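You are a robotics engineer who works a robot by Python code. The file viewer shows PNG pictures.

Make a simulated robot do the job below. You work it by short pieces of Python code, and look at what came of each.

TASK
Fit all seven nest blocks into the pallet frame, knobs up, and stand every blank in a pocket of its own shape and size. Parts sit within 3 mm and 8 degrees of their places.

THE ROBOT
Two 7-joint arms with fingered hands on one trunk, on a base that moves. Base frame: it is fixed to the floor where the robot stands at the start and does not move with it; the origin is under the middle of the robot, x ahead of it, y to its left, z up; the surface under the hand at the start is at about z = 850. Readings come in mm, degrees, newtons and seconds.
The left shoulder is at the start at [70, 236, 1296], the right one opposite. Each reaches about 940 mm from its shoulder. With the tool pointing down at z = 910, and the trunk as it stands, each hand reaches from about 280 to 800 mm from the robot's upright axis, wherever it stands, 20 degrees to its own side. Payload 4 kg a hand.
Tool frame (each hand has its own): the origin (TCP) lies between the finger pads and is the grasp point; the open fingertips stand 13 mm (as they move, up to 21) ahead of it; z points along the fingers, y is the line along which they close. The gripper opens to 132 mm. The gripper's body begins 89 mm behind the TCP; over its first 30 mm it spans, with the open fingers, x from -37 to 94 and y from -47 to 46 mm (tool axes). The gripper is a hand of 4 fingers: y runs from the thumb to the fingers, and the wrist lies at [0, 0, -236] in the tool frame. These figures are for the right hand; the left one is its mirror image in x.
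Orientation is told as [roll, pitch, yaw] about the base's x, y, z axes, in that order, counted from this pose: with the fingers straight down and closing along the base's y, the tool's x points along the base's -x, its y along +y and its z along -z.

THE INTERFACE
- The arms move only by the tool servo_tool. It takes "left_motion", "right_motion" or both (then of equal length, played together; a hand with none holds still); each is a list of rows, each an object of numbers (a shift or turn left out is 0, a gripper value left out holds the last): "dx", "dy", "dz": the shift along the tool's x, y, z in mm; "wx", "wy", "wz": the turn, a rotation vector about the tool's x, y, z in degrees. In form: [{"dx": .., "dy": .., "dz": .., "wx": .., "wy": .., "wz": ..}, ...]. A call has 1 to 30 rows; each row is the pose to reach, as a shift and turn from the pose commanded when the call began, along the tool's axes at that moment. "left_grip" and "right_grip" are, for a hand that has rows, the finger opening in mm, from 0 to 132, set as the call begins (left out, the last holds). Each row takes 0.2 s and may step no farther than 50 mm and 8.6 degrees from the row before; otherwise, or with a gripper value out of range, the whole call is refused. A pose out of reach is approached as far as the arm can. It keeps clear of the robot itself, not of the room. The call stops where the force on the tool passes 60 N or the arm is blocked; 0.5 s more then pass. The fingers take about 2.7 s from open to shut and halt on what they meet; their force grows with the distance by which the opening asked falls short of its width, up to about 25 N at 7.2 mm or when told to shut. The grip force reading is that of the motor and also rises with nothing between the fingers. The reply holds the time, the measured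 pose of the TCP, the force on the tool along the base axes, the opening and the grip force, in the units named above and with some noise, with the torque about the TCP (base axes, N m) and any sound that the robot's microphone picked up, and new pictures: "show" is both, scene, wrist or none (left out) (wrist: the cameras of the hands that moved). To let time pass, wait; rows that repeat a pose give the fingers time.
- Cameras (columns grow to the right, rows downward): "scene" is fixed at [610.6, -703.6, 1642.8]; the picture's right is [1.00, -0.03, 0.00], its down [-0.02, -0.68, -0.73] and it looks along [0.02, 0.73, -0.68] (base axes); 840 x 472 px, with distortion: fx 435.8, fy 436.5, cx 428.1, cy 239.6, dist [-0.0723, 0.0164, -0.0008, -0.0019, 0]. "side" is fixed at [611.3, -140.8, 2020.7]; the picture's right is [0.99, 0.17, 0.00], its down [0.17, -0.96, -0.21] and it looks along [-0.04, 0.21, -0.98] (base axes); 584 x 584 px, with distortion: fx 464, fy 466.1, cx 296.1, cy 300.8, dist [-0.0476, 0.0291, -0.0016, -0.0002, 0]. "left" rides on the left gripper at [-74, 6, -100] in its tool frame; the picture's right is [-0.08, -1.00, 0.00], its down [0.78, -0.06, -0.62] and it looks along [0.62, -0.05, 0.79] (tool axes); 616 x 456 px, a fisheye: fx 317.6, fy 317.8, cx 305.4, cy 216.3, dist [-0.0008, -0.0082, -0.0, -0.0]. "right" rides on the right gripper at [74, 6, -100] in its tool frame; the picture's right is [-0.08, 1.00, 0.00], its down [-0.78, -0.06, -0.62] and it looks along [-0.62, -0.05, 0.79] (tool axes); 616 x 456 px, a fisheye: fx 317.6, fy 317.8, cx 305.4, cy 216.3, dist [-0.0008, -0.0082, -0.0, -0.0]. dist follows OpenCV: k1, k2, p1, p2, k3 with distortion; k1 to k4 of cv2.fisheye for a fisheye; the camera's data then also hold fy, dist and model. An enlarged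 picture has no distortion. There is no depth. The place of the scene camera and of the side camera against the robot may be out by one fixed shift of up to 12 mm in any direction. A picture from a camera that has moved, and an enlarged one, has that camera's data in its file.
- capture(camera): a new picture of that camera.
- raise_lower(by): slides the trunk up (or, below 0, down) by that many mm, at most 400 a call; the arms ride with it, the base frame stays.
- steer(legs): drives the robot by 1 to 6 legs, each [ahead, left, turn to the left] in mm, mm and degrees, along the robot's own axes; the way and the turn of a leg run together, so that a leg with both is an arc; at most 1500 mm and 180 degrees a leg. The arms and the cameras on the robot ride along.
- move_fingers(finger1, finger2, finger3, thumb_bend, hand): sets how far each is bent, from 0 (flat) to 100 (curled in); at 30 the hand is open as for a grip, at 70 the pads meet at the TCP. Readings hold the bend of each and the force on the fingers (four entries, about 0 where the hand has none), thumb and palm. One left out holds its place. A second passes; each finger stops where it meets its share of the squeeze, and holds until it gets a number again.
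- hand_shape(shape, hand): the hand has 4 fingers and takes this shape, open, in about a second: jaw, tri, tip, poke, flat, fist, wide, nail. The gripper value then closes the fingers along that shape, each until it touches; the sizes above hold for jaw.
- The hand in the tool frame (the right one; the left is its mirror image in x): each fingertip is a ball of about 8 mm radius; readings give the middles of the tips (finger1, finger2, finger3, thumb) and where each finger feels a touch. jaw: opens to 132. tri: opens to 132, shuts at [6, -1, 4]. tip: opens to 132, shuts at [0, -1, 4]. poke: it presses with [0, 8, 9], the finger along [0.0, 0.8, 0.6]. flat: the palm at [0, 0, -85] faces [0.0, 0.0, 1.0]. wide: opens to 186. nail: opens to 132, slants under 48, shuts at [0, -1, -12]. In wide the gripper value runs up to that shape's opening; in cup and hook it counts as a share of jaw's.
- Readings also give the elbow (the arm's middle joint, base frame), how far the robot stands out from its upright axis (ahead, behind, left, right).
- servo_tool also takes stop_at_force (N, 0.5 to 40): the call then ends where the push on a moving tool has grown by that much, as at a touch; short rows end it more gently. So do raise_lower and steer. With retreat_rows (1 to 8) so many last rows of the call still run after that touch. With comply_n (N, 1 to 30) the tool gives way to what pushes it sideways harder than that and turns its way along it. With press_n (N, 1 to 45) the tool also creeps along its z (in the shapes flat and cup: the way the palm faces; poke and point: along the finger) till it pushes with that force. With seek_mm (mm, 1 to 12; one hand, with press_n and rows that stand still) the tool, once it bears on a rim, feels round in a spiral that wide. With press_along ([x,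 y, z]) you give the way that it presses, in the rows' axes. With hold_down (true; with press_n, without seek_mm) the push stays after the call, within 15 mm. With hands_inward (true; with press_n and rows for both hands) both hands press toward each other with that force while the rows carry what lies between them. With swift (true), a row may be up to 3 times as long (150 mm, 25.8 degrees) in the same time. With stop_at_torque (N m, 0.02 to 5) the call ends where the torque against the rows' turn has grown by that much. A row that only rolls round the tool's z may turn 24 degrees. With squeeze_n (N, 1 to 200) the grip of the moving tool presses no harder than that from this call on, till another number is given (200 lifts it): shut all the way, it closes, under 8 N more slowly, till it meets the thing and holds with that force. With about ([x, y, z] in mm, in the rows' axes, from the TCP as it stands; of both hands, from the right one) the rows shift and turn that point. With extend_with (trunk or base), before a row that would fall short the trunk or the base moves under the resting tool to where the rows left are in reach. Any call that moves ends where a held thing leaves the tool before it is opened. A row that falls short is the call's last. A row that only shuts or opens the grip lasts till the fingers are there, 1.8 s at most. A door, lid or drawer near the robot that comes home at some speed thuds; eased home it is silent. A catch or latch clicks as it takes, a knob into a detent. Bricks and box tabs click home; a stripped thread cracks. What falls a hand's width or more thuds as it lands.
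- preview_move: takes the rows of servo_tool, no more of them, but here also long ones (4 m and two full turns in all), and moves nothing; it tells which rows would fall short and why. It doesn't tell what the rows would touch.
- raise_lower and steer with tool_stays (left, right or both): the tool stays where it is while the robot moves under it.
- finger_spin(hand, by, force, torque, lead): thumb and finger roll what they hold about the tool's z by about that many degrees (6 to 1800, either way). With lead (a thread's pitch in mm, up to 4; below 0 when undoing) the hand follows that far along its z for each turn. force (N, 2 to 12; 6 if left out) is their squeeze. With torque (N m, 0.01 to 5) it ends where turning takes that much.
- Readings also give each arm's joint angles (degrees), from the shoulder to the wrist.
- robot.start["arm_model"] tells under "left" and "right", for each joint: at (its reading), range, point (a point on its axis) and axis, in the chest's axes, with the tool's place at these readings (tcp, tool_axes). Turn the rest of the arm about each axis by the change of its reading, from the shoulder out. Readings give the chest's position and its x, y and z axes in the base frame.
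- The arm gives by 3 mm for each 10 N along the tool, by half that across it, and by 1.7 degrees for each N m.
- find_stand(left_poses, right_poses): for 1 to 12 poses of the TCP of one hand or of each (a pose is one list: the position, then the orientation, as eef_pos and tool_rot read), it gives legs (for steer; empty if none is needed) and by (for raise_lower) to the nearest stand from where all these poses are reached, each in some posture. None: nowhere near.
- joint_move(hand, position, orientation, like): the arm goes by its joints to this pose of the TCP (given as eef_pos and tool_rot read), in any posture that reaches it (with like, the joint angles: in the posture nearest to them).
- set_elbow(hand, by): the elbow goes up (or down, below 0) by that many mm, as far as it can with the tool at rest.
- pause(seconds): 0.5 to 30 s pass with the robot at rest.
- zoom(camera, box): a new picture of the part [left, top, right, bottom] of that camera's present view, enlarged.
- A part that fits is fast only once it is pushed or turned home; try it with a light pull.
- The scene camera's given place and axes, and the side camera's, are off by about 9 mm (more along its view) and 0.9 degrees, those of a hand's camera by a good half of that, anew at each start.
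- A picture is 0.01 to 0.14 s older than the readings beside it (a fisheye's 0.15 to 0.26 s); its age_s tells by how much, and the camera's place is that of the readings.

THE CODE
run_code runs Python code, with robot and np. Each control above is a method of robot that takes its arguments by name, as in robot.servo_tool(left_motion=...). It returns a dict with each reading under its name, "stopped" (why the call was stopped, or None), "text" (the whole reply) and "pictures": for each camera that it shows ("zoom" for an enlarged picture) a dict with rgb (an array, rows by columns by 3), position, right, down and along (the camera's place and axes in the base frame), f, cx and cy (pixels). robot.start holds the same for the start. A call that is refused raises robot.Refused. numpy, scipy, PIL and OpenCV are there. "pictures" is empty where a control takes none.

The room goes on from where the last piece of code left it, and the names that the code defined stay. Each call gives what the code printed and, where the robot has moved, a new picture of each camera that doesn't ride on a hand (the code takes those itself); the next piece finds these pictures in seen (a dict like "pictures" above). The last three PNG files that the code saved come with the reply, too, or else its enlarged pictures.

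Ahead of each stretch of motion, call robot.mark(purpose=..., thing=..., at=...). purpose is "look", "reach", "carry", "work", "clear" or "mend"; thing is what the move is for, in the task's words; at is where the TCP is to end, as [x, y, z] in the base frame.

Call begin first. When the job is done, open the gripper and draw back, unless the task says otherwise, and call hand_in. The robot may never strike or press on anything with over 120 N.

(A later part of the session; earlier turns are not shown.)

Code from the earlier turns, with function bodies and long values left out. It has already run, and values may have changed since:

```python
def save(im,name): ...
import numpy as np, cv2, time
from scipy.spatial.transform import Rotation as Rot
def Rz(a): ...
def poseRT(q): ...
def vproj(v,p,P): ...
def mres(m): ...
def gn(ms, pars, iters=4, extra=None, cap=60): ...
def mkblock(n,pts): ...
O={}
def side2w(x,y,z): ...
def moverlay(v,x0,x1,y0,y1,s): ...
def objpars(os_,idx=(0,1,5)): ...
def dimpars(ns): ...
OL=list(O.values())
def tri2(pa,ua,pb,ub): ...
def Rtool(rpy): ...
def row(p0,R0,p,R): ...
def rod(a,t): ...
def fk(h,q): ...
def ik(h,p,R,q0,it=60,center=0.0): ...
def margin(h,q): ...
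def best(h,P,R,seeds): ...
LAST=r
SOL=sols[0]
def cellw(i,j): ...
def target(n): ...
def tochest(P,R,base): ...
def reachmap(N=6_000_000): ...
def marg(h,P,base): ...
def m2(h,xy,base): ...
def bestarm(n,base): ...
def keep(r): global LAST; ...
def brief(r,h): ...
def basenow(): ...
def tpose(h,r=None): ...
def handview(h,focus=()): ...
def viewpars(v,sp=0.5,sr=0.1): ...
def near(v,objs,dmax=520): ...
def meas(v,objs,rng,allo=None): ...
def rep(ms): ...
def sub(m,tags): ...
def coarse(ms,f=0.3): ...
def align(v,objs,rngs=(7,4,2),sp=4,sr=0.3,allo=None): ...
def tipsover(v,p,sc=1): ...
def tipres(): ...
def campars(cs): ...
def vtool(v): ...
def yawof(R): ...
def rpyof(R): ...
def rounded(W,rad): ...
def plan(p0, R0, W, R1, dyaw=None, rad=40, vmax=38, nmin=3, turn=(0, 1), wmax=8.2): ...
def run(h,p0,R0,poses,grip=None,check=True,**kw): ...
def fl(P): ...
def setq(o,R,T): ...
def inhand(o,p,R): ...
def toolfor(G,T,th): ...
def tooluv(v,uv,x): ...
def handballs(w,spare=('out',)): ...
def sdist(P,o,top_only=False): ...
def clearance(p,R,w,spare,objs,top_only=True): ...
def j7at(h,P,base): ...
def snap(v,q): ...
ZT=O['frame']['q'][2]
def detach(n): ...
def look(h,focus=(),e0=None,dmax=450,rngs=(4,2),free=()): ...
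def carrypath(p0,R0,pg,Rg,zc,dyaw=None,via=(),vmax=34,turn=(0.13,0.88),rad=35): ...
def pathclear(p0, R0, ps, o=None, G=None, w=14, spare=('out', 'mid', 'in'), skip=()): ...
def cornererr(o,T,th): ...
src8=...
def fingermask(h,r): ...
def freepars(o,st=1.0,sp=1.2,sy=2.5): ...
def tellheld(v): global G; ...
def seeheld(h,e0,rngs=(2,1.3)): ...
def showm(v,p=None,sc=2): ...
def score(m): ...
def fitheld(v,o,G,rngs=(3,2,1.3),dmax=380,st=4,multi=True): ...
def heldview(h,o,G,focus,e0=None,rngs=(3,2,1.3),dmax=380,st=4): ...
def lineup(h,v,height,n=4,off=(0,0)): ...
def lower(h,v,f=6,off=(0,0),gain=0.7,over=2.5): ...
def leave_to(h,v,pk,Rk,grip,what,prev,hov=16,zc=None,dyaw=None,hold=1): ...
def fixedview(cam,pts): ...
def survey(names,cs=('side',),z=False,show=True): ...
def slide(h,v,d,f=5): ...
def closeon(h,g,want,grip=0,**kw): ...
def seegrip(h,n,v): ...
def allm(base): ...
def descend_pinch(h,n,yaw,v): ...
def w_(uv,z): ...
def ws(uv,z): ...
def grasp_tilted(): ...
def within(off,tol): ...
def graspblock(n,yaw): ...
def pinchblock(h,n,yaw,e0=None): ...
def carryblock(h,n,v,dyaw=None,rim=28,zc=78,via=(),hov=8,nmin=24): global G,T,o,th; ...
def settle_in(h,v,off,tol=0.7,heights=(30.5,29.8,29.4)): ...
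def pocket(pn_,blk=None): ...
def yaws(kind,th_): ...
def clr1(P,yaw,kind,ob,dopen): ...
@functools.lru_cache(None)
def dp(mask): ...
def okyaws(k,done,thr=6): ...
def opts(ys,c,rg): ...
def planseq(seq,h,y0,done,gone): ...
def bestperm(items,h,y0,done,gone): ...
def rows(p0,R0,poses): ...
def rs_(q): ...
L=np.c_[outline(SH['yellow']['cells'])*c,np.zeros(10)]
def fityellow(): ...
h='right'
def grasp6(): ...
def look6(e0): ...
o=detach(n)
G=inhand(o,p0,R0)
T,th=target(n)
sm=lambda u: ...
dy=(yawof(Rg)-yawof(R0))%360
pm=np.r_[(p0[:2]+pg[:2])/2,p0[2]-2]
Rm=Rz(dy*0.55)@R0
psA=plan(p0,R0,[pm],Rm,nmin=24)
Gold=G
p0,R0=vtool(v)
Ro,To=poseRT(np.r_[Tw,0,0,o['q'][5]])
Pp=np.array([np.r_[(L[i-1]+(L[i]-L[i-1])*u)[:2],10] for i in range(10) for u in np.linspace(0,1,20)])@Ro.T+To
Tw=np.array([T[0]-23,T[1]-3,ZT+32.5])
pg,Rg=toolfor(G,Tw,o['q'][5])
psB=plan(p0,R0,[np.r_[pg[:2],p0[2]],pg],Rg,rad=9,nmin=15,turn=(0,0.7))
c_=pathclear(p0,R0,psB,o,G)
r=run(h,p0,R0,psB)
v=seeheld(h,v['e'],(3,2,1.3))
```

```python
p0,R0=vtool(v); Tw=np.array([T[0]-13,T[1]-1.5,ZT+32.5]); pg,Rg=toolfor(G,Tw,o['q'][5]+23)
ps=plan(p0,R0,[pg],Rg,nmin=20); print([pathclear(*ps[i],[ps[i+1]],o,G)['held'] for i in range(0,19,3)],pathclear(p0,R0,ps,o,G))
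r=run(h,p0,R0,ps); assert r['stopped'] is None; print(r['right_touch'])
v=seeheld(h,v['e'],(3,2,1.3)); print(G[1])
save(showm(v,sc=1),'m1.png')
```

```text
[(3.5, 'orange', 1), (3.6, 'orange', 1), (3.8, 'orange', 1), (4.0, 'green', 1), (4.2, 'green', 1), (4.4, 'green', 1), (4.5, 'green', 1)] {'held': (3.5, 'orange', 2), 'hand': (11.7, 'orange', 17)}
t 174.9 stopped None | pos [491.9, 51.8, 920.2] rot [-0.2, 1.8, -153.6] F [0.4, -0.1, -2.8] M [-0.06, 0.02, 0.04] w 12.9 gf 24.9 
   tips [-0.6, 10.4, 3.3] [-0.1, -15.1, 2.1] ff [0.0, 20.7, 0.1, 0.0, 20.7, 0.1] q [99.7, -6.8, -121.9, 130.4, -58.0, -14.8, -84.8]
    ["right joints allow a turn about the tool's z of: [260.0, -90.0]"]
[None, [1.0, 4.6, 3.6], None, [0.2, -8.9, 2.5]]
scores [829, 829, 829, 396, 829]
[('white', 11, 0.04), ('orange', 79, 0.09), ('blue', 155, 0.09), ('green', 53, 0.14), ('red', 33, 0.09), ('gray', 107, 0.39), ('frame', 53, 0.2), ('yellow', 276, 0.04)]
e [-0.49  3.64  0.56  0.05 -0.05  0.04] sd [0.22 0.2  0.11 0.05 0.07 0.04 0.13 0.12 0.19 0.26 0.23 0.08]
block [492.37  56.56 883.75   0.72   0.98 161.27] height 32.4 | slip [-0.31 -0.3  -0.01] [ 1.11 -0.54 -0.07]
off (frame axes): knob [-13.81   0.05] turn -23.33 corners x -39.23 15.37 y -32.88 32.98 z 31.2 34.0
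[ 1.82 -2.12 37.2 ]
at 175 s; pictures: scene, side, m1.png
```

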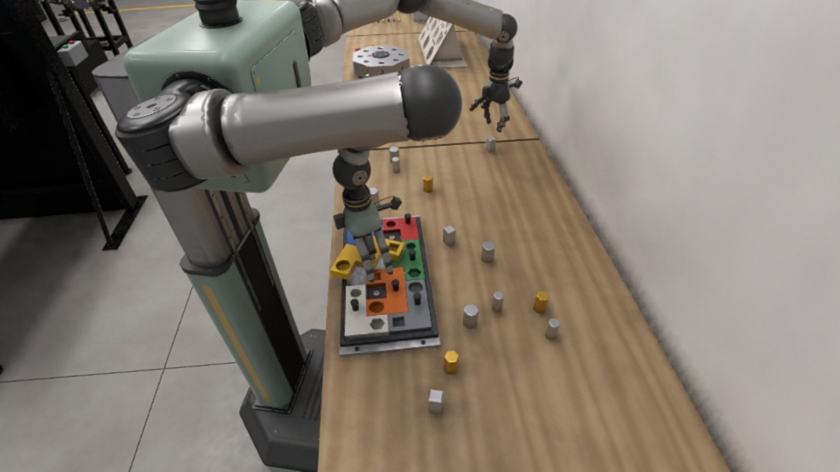

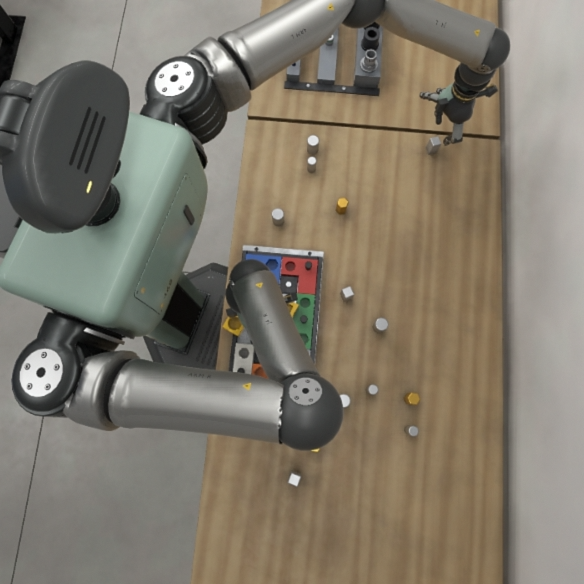

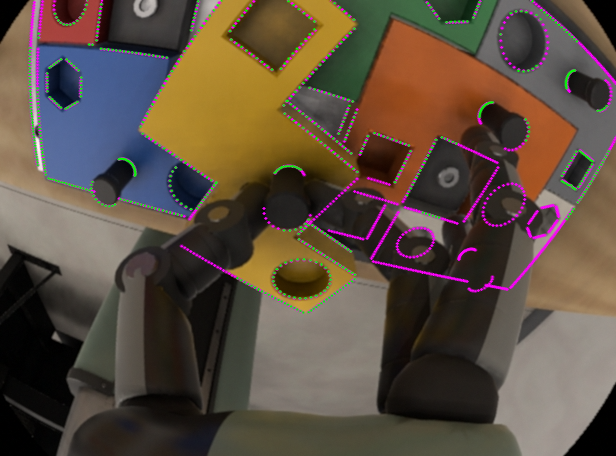

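```python
off=(-0.65,0.5)
p0,R0=vtool(v); Tw=np.r_[(T+Rz(4.6)@np.r_[off,0])[:2],ZT+32.]; pg,Rg=toolfor(G,Tw,th)
ps=plan(p0,R0,[pg],Rg,nmin=20); print(pathclear(p0,R0,ps,o,G))
pf,Rf=toolfor(G,T,th); print('room for the fingers when down',[clearance(pf,Rf,w,(s,),[a for a in OL if a is not o]) for w,s in((14,'in'),(25,'mid'),(36,'out'))])
r=run(h,p0,R0,ps); assert r['stopped'] is None; print(r['right_touch'],r['right_fingertips'])
v=seeheld(h,v['e'],(3,2,1.3)); print(G[1])
save(showm(v),'m1.png')
```

```text
{'held': (3.2, 'green', 2), 'hand': (8.5, 'orange', 19)}
room for the fingers when down [(1.9, 'orange'), (-9.0, 'orange'), (-3.0, 'orange')]
t 179.1 stopped None | pos [505.0, 54.9, 919.4] rot [0.8, 2.6, -130.3] F [-0.1, -0.3, -2.5] M [-0.05, -0.07, 0.02] w 13.0 gf 24.6 
   tips [-0.6, 10.4, 3.3] [-0.1, -15.1, 2.1] ff [0.1, 20.7, 0.1, 0.0, 20.7, 0.0] q [101.3, -6.9, -123.3, 129.2, -55.4, -14.5, -109.8]
    ["right joints allow a turn about the tool's z of: [280.0, -60.0]"]
[None, [1.8, 5.9, 3.7], None, [1.4, -9.0, 2.2]] [[22.6, 78.3, 4.0], [-0.6, 10.4, 3.3], [-23.3, 77.0, 4.4], [-0.1, -15.1, 2.1]]
scores [814, 814, 814, 418, 814]
[('white', 33, 0.35), ('orange', 20, 0.08), ('blue', 154, 0.13), ('green', 120, 0.12), ('gray', 53, 0.52), ('rl4', 9, 0.35), ('yellow', 272, 0.04)]
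e [-0.89  2.36 -0.01 -0.39 -0.02 -0.2 ] sd [0.23 0.22 0.12 0.06 0.07 0.04 0.12 0.15 0.19 0.19 0.29 0.08]
block [504.72  57.06 882.45  -0.25  -0.1  184.29] height 31.1 | slip [ 0.03 -0.04 -0.05] [-0.01 -0.01 -0.01]
off (frame axes): knob [-1.46 -0.45] turn -0.32 corners x -1.85 -1.08 y -0.83 -0.06 z 30.8 31.4
[ 1.85 -2.16 37.15]
at 179 s; pictures: scene, side, m1.png
```

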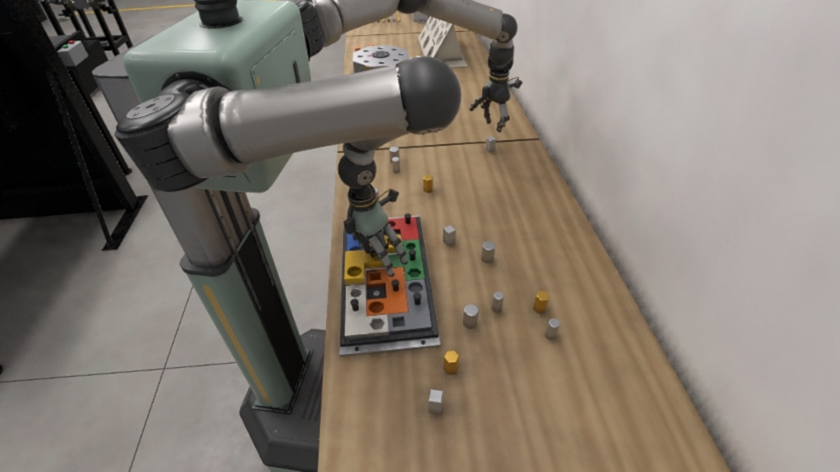

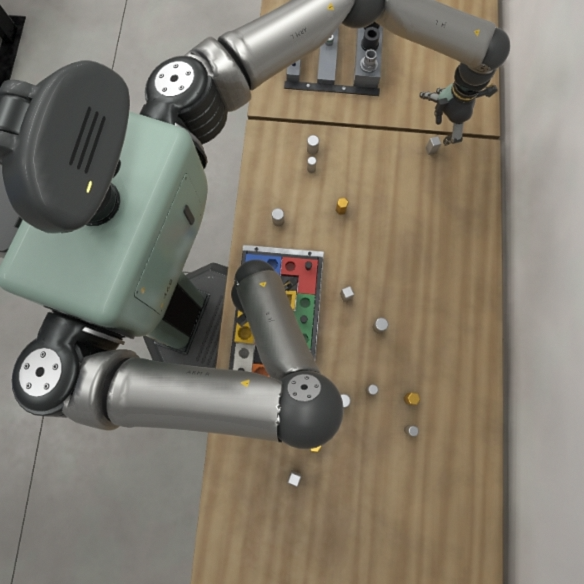

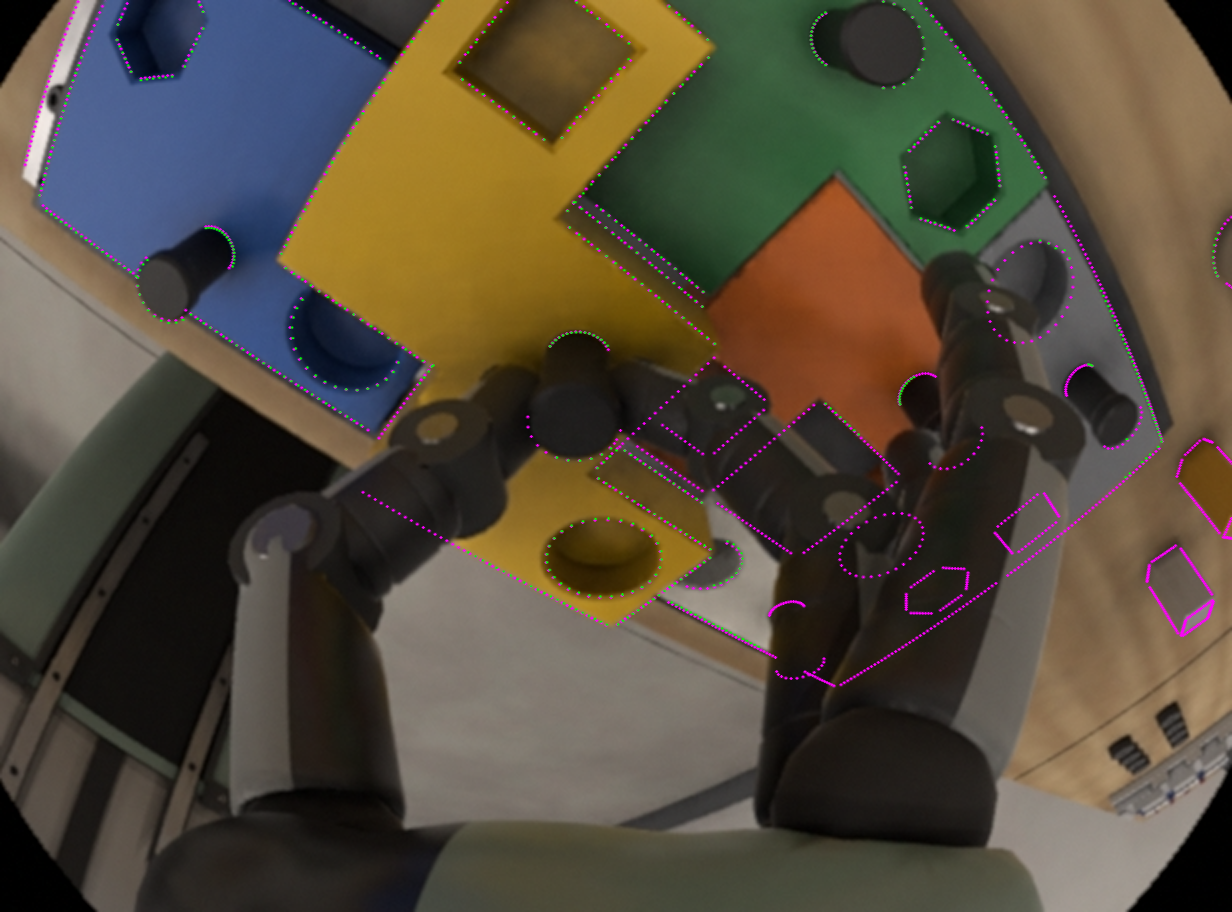

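```python
s=open('lib1.py').read()
s=s.replace("            if pk in('rs','rl'):\n                for a in np.radians(np.arange(0,360,12)):","            if o['name']=='gray' and not o.get('pk_ok'): continue\n            if pk in('rs','rl'):\n                for a in np.radians(np.arange(0,360,12)):")
open('lib1.py','w').write(s); exec(s); exec(src8.split('def fitheld')[0])
gr=O['gray']; ob=near(v,OL,380)
for rng in(1.5,1.0,0.7):
    m=meas(v,ob,rng); sd=gn(m,viewpars(v,2,0.1)+freepars(o,2,2,2)+[([gr['q']],i,gr['q'][i],(1.,1.,0,0,0,0.3)[i],lambda m:m['o'] is gr) for i in(0,1,5)],3,cap=200)
rep(m); print(v['e'],((gr['q'][:3]-target('gray')[0])@Rz(4.6))[:2],gr['q'][5]); v['ms']=m; tellheld(v)
for a in m:
    if a['o'] is gr: print({t:(int((a['tag']==t).sum()),np.median(mres(a)[a['tag']==t]).round(2)) for t in set(a['tag'])})
save(showm(v,v['pics'][3],2),'m1.png')
```

```text
[('white', 37, 0.3), ('yellow', 273, 0.05), ('orange', 21, 0.07), ('blue', 155, 0.14), ('green', 120, 0.04), ('gray', 69, 0.02)]
[-0.71  2.11 -0.05 -0.32  0.03 -0.29] [-1.31  1.32] 4.789537592115505
block [504.72  57.05 882.42  -0.2   -0.08 184.2 ] height 31.1 | slip [ 0.    0.01 -0.01] [-0.03  0.    0.  ]
off (frame axes): knob [-1.47 -0.45] turn -0.41 corners x -1.96 -0.98 y -0.95 0.04 z 30.8 31.3
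{np.str_('knob'): (8, np.float64(0.15)), np.str_('top'): (61, np.float64(0.0))}
at 179 s; pictures: m1.png
```

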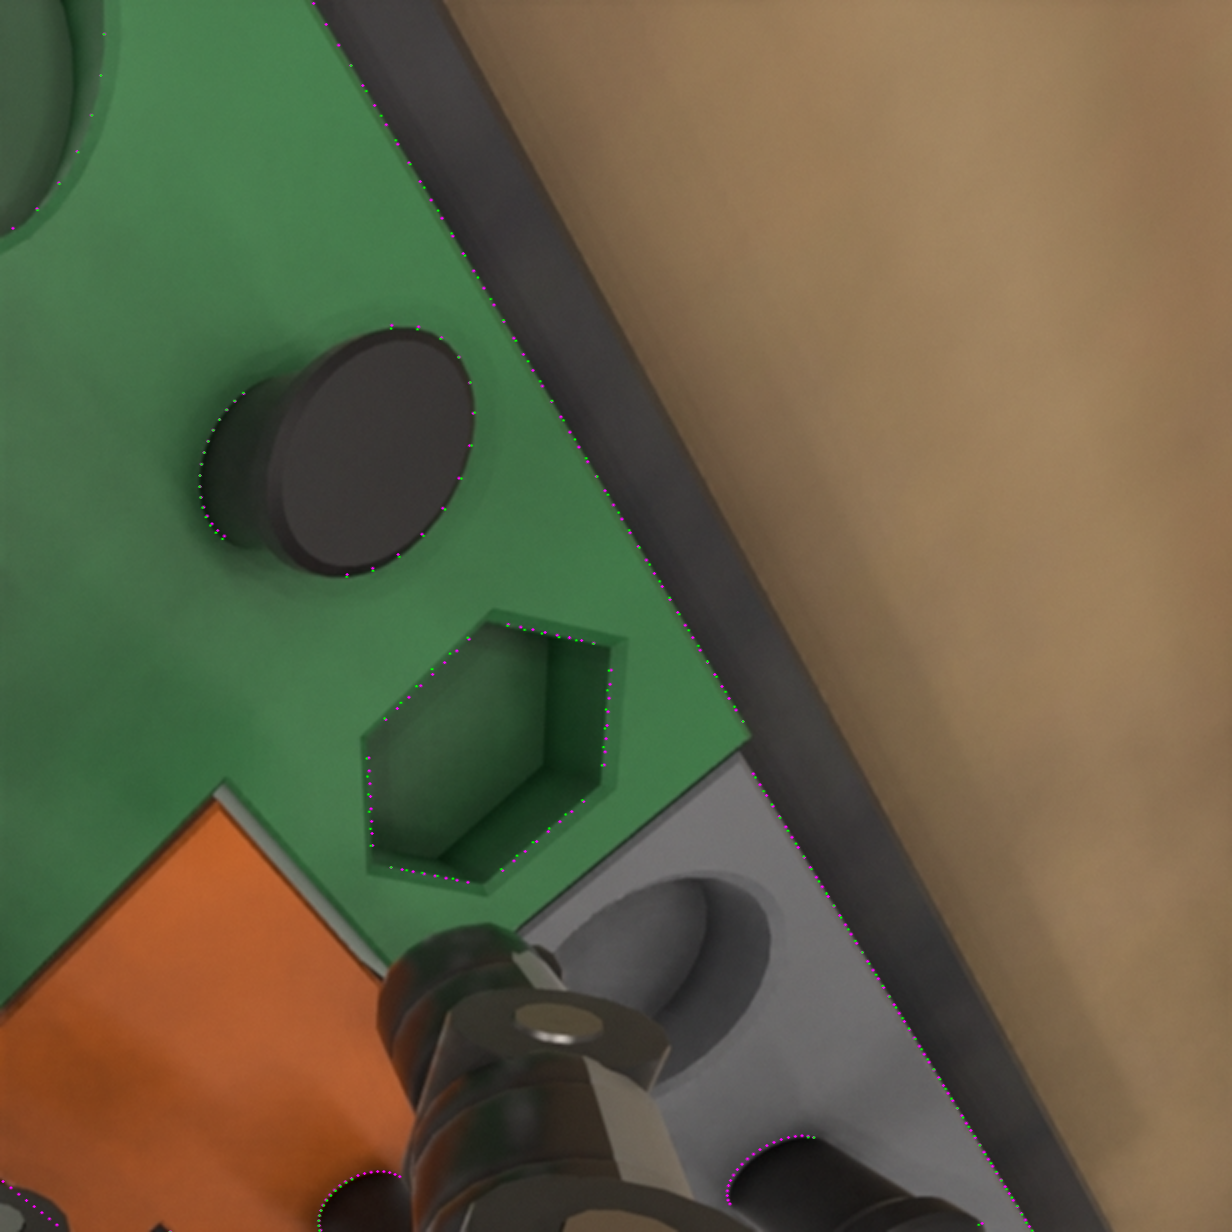

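```python
robot.mark(purpose='carry',thing='yellow nest block',at=fl(pf))
off=(-0.8,0.62)
v=settle_in('right',v,off,tol=0.55,heights=(30.2,29.7,29.5))
save(showm(v,sc=1),'m1.png')
```

```text
t 179.9 stopped None | pos [506.1, 56.0, 918.9] rot [0.9, 2.4, -129.8] F [-1.2, 0.2, -3.4] M [-0.04, -0.03, 0.0] w 12.9 gf 24.5 
   tips [-0.6, 10.4, 3.3] [-0.1, -15.1, 2.1] ff [0.0, 20.7, 0.0, 0.1, 20.6, 0.0] q [101.3, -7.0, -123.3, 128.7, -55.4, -14.2, -110.6]
    ["right joints allow a turn about the tool's z of: [280.0, -60.0]"]
scores [810, 809, 810, 422, 810]
[('white', 41, 0.03), ('orange', 12, 0.19), ('blue', 158, 0.11), ('green', 105, 0.05), ('gray', 67, 0.04), ('rl4', 8, 0.3), ('yellow', 271, 0.04)]
e [-1.24  5.13  2.08  0.06  0.04 -0.06] sd [0.28 0.19 0.12 0.04 0.08 0.03 0.14 0.14 0.18 0.18 0.29 0.08]
block [506.39  60.12 882.86   0.34  -0.24 184.94] height 31.5 | slip [ 0.26 -0.01 -0.  ] [0.04 0.4  0.08]
off (frame axes): knob [0.44 2.47] turn 0.33 corners x 0.04 0.84 y 2.07 2.87 z 30.8 32.2
t 180.7 stopped None | pos [504.8, 53.9, 916.6] rot [0.8, 2.4, -129.8] F [-0.3, 0.0, -3.3] M [-0.05, -0.02, -0.02] w 12.9 gf 24.9 
   tips [-0.6, 10.4, 3.3] [-0.1, -15.1, 2.1] ff [0.0, 20.7, 0.0, 0.0, 20.8, 0.0] q [101.0, -6.9, -123.7, 128.8, -55.2, -14.6, -110.7]
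    ["right joints allow a turn about the tool's z of: [280.0, -60.0]"]
scores [740, 740, 740, 424, 740]
[('white', 37, 0.03), ('orange', 18, 0.1), ('blue', 153, 0.12), ('green', 102, 0.07), ('gray', 76, 0.04), ('yellow', 236, 0.03)]
e [-0.48  4.18  0.77  0.04  0.05 -0.04] sd [0.25 0.18 0.12 0.04 0.07 0.03 0.13 0.14 0.17 0.17 0.27 0.08]
block [505.8   57.8  880.31   0.03   0.01 184.88] height 29.0 | slip [-0.21  0.01  0.02] [-0.05 -0.4   0.01]
off (frame axes): knob [-0.33  0.21] turn 0.27 corners x -0.65 -0.0 y -0.12 0.53 z 28.9 29.0
t 181.2 stopped None | pos [504.6, 53.2, 917.6] rot [0.9, 2.3, -130.4] F [-0.4, 0.5, -2.0] M [-0.05, -0.03, -0.01] w 12.9 gf 25.3 
   tips [-0.6, 10.4, 3.3] [-0.1, -15.1, 2.1] ff [0.0, 20.8, 0.1, 0.1, 20.8, 0.1] q [101.0, -6.9, -123.5, 128.9, -55.4, -14.5, -110.0]
    ["right joints allow a turn about the tool's z of: [280.0, -60.0]"]
scores [743, 743, 744, 428, 743]
[('white', 40, 0.02), ('orange', 21, 0.15), ('blue', 153, 0.1), ('green', 105, 0.06), ('gray', 76, 0.02), ('yellow', 235, 0.03)]
e [0.01 3.59 0.3  0.04 0.08 0.1 ] sd [0.26 0.18 0.12 0.04 0.07 0.03 0.13 0.14 0.17 0.17 0.27 0.08]
block [505.56  57.65 880.54   0.47  -0.49 184.44] height 29.2 | slip [ 0.43  0.01 -0.02] [-0.01  0.7   0.01]
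off (frame axes): knob [-0.58  0.08] turn -0.16 corners x -0.77 -0.38 y -0.12 0.28 z 28.0 30.3
not yet true
at 181 s; pictures: scene, side, m1.png
```

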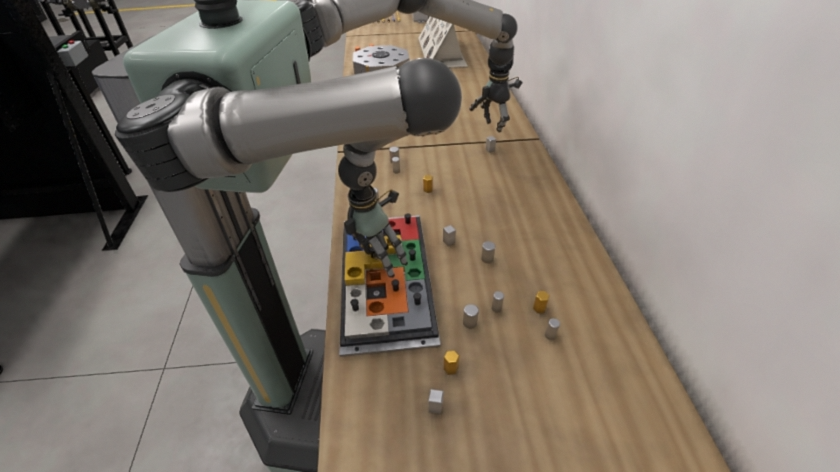

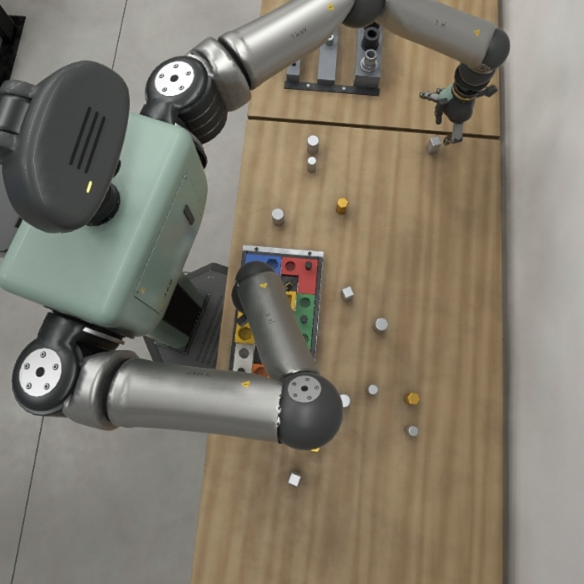

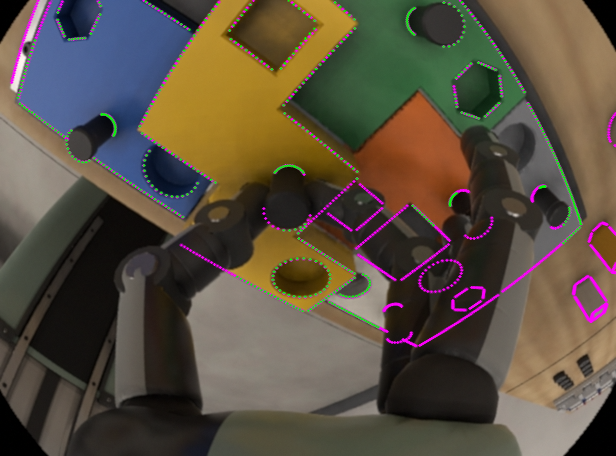

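```python
v=lower('right',v,f=5,off=(-0.6,0.6),gain=0.9); print(LAST['right_touch'],LAST['right_fingertips'])
save(showm(v),'m1.png')
```

```text
t 183.2 stopped stopped in row 7 (right hand): the force on the tool changed by as much as was asked; the commanded pose now lies on the row's line, as far along as the tool got | pos [504.7, 52.7, 900.8] rot [1.0, 2.2, -130.4] F [0.4, -2.1, -1.3] M [-0.04, -0.03, -0.02] w 12.9 gf 25.2 
   tips [0.0, 10.6, 3.8] [-0.3, -13.6, 2.2] ff [0.0, 22.9, 0.0, 0.1, 21.4, 0.1] q [98.8, -7.7, -125.5, 127.0, -54.8, -16.1, -111.3]
    ["right joints allow a turn about the tool's z of: [290.0, -60.0]", "stopped in row 7 (right hand): the force on the tool changed by as much as was asked; the commanded pose now lies on the row's line, as far along as the tool got"]
scores [675, 674, 675, 675, 675]
[('white', 63, 0.06), ('blue', 132, 0.14), ('green', 97, 0.07), ('gray', 86, 0.04), ('hex3', 22, 0.2), ('yellow', 211, 0.04)]
e [-0.93  3.9   0.51  0.04  0.04 -0.  ] sd [0.25 0.16 0.12 0.04 0.07 0.03 0.14 0.16 0.19 0.21 0.27 0.1 ]
block [505.46  58.83 864.56   3.55   0.17 184.54] height 13.2 | slip [ 1.36 -0.73 -0.25] [ 2.54  2.19 -0.02]
off (frame axes): knob [-0.58  1.26] turn -0.07 corners x -0.66 -0.51 y 1.05 1.48 z 8.8 17.6
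[None, [1.2, 6.0, 4.0], None, [0.9, -7.7, 1.8]] [[22.6, 78.3, 4.0], [0.0, 10.6, 3.8], [-23.3, 77.0, 4.4], [-0.3, -13.6, 2.2]]
at 183 s; pictures: scene, side, m1.png
```

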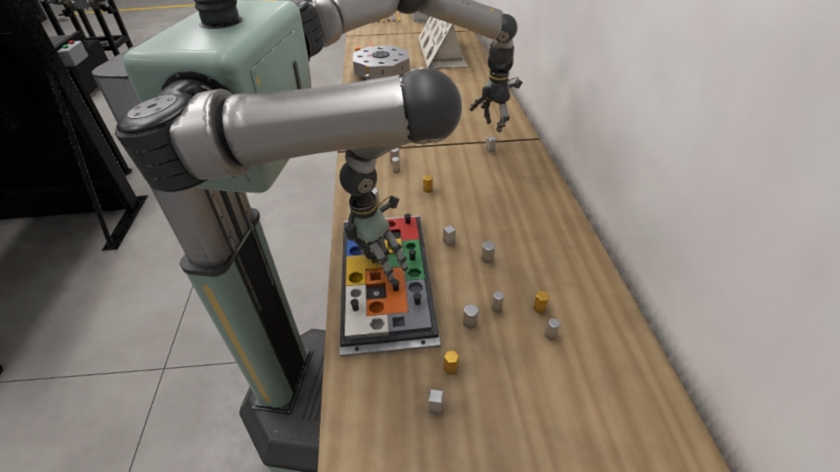

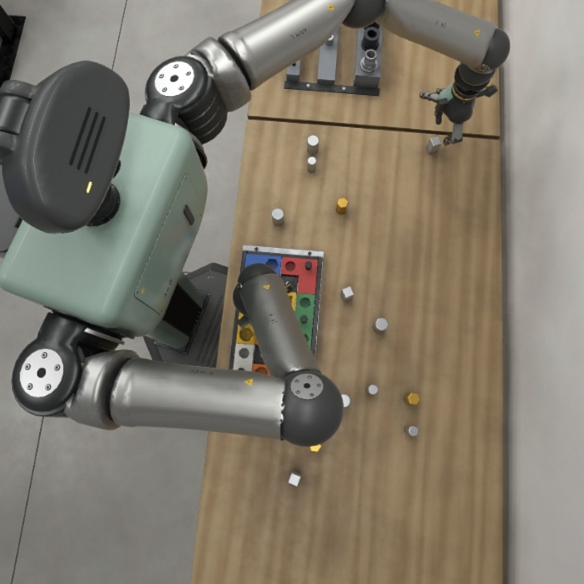

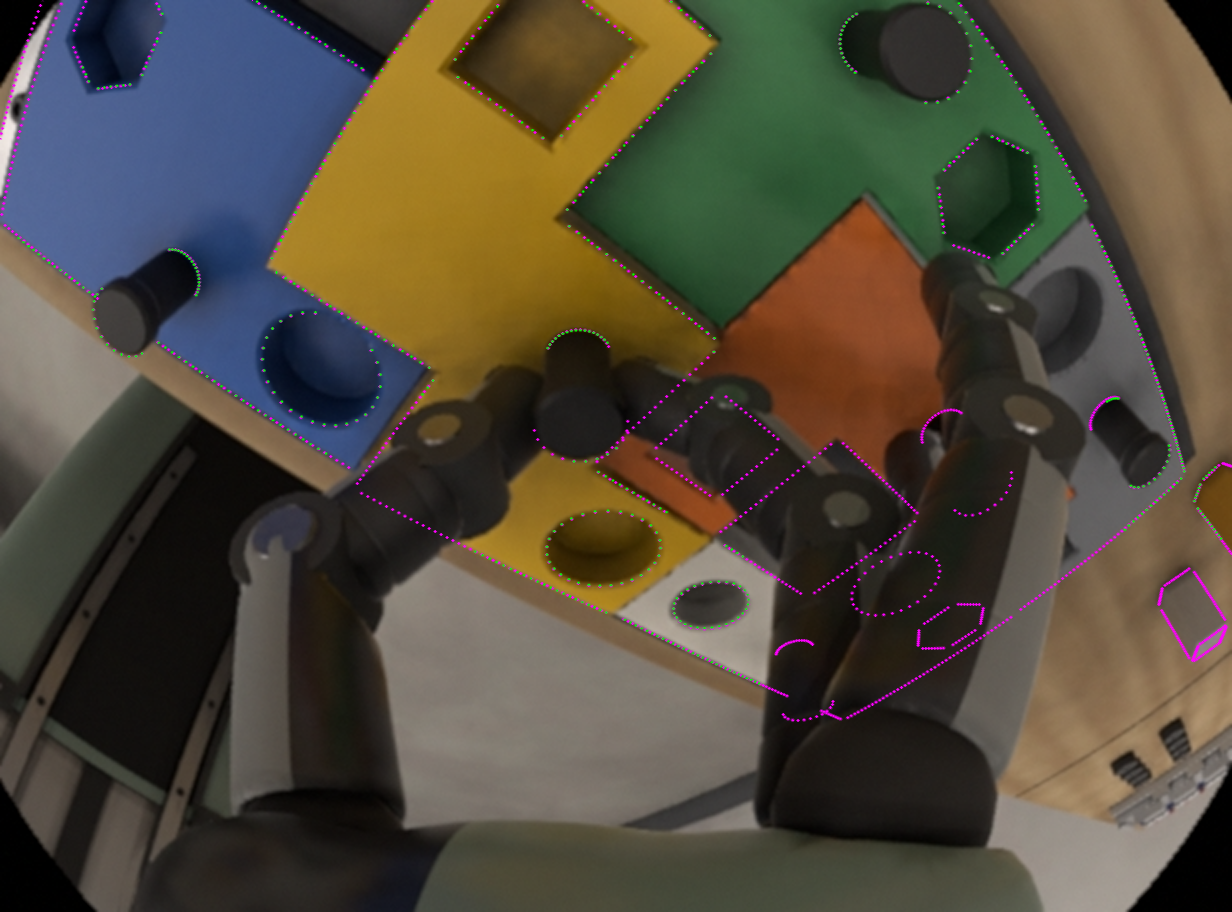

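```python
p0,R0=vtool(v); dd=Rz(4.6)@np.array([0.1,-1.6,0])
robot.mark(purpose='work',thing='yellow nest block',at=fl(p0+dd-[0,0,5.2]))
r=run(h,p0,R0,[(p0+dd*0.6,R0),(p0+dd-[0,0,0.5],R0),(p0+dd-[0,0,2.5],R0),(p0+dd*0.8-[0,0,5],R0),(p0+dd*0.6-[0,0,7.5],R0)],check=False,stop_at_force=8)
v=seeheld(h,v['e'],(3,2,1.3)); print(LAST['right_touch'],LAST['right_fingertips'])
save(showm(v,sc=1),'m1.png')
```

```text
t 184.7 stopped stopped in row 5 (right hand): the force on the tool changed by as much as was asked; the commanded pose now lies on the row's line, as far along as the tool got | pos [504.5, 53.8, 898.9] rot [0.9, 2.2, -130.4] F [0.0, 1.2, -2.9] M [-0.02, -0.03, -0.03] w 13.1 gf 25.3 
   tips [-0.3, 10.3, 3.8] [-0.3, -13.6, 2.2] ff [0.1, 21.7, 0.0, 0.0, 21.8, 0.0] q [98.6, -7.5, -125.8, 126.8, -54.6, -16.4, -111.6]
    ["right joints allow a turn about the tool's z of: [290.0, -60.0]", "stopped in row 5 (right hand): the force on the tool changed by as much as was asked; the commanded pose now lies on the row's line, as far along as the tool got"]
scores [737, 418, 730, 286, 732]
[('white', 58, 0.05), ('blue', 134, 0.16), ('green', 97, 0.13), ('gray', 89, 0.06), ('hex3', 18, 0.19), ('yellow', 229, 0.04)]
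e [-1.5   3.16 -0.44  0.13  0.06  0.02] sd [0.24 0.17 0.12 0.04 0.07 0.03 0.13 0.14 0.17 0.18 0.27 0.08]
block [505.29  57.8  862.36   1.33   1.28 184.6 ] height 11.0 | slip [-1.13  0.04  0.18] [-0.61 -2.42 -0.16]
off (frame axes): knob [-0.84  0.24] turn -0.01 corners x -0.86 -0.81 y 0.22 0.26 z 9.8 13.2
[None, [0.8, 5.8, 3.2], None, [0.9, -7.7, 1.8]] [[22.6, 78.3, 4.0], [-0.3, 10.3, 3.8], [-23.3, 77.0, 4.4], [-0.3, -13.6, 2.2]]
at 185 s; pictures: scene, side, m1.png
```

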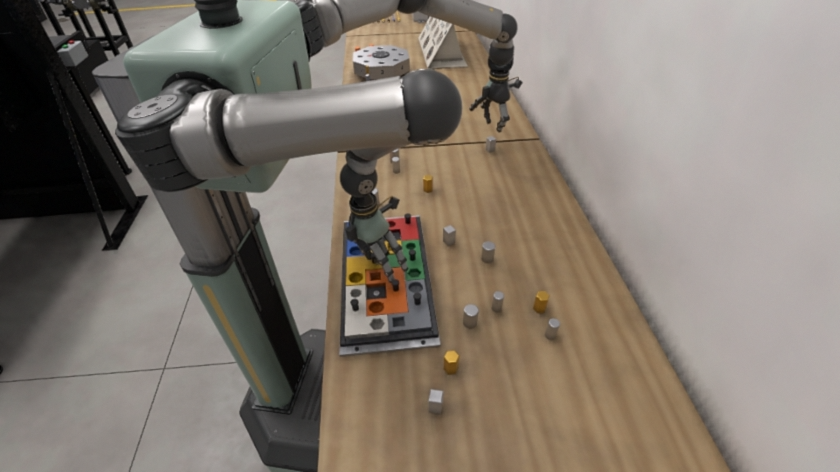

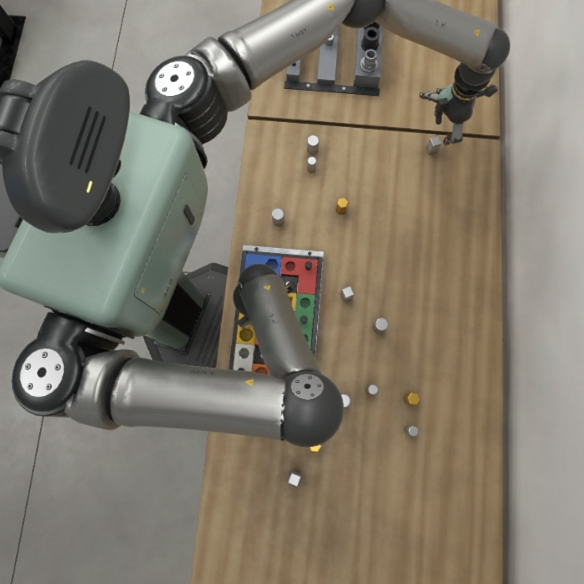

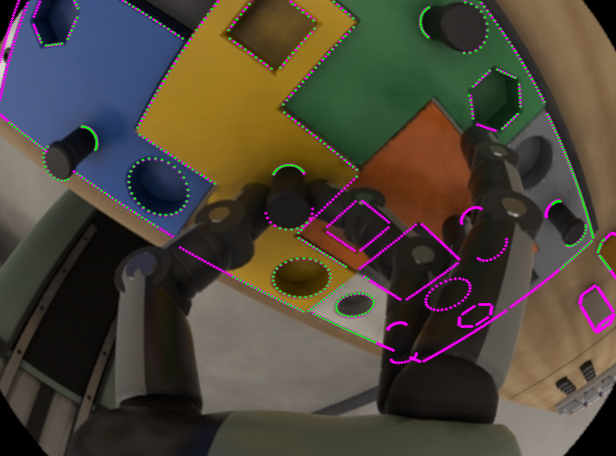

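```python
import inspect
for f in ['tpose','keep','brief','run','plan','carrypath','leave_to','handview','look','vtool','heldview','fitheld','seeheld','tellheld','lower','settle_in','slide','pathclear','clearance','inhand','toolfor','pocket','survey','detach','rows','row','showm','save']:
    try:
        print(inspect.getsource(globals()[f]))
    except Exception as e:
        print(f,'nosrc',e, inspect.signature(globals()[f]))
r=robot.capture(camera='scene'); save(r['pictures']['scene']['rgb'],'s.png')
```

```text
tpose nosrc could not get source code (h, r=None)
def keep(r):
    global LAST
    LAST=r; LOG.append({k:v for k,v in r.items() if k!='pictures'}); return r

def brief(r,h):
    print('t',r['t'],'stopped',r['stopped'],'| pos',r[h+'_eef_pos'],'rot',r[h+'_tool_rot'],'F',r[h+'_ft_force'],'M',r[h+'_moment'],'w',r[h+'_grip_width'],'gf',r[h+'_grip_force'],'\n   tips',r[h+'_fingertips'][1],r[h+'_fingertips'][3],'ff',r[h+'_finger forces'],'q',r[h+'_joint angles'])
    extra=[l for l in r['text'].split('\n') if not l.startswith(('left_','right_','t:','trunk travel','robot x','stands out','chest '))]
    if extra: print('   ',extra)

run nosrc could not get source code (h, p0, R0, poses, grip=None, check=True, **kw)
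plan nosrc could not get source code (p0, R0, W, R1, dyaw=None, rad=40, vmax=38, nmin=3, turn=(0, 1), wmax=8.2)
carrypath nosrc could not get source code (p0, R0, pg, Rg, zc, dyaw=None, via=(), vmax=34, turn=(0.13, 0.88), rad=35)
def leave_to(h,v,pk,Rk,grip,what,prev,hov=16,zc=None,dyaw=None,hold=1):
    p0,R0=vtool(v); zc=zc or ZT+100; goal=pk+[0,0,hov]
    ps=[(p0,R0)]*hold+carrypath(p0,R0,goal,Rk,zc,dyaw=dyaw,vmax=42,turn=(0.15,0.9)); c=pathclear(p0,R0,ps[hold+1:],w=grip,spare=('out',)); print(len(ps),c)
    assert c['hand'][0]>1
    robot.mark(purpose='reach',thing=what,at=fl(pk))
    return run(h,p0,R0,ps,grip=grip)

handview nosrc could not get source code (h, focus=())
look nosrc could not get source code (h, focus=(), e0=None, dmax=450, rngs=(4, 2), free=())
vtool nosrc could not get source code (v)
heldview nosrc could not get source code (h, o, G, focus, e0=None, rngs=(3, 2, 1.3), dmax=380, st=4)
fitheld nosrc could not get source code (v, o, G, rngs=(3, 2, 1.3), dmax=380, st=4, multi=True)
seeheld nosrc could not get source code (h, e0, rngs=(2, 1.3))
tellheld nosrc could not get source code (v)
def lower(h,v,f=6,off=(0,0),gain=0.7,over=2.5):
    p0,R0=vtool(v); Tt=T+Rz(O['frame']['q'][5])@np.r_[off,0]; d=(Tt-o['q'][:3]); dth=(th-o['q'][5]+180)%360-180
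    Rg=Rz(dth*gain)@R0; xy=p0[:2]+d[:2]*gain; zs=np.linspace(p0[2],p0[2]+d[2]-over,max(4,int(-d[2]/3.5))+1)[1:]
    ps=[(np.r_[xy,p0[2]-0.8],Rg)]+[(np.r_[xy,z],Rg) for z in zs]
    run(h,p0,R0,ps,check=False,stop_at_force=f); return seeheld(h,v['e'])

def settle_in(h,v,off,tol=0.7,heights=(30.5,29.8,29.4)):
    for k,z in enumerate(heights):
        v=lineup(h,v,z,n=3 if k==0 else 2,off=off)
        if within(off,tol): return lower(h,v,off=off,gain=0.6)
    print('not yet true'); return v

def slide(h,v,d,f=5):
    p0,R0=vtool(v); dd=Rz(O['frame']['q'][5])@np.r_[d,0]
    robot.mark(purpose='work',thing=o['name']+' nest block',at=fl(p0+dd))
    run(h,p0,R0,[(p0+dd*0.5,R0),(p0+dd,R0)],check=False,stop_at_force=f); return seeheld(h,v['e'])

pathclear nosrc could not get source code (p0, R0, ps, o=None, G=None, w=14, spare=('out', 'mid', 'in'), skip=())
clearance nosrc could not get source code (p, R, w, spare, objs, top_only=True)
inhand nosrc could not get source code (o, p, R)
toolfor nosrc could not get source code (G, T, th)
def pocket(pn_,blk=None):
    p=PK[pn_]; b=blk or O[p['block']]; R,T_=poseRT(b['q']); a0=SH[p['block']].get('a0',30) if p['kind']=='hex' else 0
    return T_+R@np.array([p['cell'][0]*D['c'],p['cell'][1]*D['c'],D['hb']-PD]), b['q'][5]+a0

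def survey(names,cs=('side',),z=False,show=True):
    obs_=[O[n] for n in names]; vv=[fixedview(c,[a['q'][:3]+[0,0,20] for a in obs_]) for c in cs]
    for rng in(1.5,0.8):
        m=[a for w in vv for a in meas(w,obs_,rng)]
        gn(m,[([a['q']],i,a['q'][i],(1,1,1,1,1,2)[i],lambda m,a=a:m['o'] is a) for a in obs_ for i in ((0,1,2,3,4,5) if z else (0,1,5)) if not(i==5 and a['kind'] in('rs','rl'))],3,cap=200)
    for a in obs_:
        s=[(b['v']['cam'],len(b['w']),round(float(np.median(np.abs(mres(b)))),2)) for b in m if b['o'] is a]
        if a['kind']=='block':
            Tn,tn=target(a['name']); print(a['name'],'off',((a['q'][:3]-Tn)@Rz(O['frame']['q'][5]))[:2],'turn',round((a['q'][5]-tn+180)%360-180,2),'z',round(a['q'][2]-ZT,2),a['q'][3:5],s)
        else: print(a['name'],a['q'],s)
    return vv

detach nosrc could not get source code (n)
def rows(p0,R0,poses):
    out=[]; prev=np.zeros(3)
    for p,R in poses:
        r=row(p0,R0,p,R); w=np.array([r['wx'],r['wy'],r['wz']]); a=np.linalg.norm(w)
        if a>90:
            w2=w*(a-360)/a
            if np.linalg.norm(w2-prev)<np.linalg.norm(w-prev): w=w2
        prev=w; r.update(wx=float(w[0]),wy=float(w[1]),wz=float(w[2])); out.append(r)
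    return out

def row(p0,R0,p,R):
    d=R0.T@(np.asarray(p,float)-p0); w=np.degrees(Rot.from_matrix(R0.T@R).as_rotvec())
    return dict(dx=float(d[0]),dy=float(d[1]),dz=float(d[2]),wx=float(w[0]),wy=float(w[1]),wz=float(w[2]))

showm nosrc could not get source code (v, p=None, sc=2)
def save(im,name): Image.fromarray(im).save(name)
at 185 s; pictures: s.png
```

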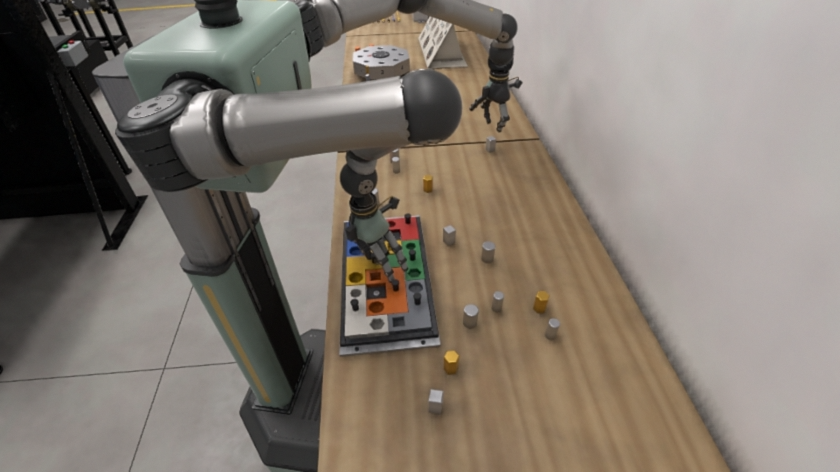

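```python
import dis,linecache
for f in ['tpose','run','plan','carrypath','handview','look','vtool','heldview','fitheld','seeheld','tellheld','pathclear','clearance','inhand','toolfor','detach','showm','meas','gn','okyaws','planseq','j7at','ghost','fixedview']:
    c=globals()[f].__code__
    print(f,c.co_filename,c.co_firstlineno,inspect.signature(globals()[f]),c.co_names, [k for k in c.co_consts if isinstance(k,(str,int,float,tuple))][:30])
v=seeheld(h,v['e'])
print(LAST['text'])
showm(v,None,2)
```

```text
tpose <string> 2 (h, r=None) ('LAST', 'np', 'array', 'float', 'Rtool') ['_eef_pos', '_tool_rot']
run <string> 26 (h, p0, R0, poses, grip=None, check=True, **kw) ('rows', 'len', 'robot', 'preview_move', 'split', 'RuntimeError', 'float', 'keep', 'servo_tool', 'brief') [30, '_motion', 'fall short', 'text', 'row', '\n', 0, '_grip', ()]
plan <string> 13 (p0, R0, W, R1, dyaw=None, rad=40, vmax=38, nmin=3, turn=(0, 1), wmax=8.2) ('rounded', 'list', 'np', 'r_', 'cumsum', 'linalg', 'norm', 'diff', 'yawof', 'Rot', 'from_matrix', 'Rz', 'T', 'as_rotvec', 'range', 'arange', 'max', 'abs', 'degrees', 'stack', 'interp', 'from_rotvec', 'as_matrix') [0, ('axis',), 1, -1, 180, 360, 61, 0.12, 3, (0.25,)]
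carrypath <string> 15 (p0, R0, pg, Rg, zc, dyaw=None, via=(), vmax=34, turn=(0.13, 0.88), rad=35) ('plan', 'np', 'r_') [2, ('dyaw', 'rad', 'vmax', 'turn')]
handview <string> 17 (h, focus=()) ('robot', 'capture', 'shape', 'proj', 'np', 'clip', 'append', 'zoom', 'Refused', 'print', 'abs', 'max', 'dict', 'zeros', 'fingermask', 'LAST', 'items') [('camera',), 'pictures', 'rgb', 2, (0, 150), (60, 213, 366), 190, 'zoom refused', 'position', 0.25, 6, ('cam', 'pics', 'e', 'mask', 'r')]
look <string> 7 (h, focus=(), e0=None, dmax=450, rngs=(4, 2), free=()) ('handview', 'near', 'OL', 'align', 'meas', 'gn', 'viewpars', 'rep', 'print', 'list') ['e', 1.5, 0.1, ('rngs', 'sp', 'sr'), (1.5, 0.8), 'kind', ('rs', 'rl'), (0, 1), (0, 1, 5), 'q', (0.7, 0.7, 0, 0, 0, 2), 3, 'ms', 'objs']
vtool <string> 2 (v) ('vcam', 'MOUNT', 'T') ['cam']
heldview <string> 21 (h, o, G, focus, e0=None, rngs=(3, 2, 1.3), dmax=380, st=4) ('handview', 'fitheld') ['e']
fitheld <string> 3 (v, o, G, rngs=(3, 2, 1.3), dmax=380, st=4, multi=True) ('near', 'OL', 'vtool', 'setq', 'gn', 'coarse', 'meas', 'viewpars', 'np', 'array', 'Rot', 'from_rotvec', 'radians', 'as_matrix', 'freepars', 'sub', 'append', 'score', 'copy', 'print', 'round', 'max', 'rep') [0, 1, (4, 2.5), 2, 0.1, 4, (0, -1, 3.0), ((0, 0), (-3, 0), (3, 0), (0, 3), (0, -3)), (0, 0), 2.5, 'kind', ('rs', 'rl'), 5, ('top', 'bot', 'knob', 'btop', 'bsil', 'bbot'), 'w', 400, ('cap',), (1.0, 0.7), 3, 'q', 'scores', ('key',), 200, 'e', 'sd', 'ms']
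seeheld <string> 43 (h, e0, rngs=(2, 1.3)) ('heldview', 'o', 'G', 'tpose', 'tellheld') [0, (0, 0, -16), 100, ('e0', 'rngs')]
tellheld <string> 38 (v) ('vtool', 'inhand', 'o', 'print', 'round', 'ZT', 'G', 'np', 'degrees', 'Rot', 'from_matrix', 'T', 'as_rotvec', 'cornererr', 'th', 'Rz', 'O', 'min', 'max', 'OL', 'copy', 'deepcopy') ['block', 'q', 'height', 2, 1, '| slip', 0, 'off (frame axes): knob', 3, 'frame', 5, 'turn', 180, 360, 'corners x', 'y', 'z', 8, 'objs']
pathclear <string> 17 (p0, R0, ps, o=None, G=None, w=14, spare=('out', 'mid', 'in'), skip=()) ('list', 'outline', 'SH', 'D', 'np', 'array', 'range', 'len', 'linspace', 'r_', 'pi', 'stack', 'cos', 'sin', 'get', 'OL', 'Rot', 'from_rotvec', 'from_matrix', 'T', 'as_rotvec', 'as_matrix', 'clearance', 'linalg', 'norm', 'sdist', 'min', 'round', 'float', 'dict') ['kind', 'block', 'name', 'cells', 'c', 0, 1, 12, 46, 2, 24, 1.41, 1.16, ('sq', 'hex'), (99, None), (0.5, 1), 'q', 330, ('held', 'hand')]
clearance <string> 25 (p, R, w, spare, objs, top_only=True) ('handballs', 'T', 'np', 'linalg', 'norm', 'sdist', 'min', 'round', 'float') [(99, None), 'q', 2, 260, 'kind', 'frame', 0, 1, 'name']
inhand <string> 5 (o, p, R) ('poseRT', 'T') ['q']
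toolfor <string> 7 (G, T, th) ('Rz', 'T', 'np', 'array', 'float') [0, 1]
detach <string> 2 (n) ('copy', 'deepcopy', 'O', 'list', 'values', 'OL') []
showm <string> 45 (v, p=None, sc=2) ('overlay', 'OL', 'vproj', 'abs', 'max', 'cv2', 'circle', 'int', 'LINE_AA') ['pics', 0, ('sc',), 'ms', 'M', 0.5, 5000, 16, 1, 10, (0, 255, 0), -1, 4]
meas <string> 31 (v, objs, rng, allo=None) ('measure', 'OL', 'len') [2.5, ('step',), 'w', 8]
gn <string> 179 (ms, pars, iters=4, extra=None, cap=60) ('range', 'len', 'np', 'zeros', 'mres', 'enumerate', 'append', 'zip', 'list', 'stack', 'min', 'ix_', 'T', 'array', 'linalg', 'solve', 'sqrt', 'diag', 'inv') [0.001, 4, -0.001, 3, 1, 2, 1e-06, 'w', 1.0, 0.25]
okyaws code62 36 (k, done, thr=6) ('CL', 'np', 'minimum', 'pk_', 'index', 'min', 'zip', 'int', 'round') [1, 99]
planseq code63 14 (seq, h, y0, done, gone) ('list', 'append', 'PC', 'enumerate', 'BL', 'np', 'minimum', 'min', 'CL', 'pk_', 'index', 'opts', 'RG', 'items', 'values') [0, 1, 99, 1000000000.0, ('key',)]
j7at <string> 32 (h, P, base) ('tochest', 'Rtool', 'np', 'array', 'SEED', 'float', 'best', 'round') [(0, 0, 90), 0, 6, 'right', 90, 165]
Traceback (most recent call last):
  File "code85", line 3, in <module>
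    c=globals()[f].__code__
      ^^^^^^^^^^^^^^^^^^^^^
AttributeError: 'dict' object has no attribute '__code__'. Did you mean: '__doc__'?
at 185 s; pictures: none, as the robot has not moved
```

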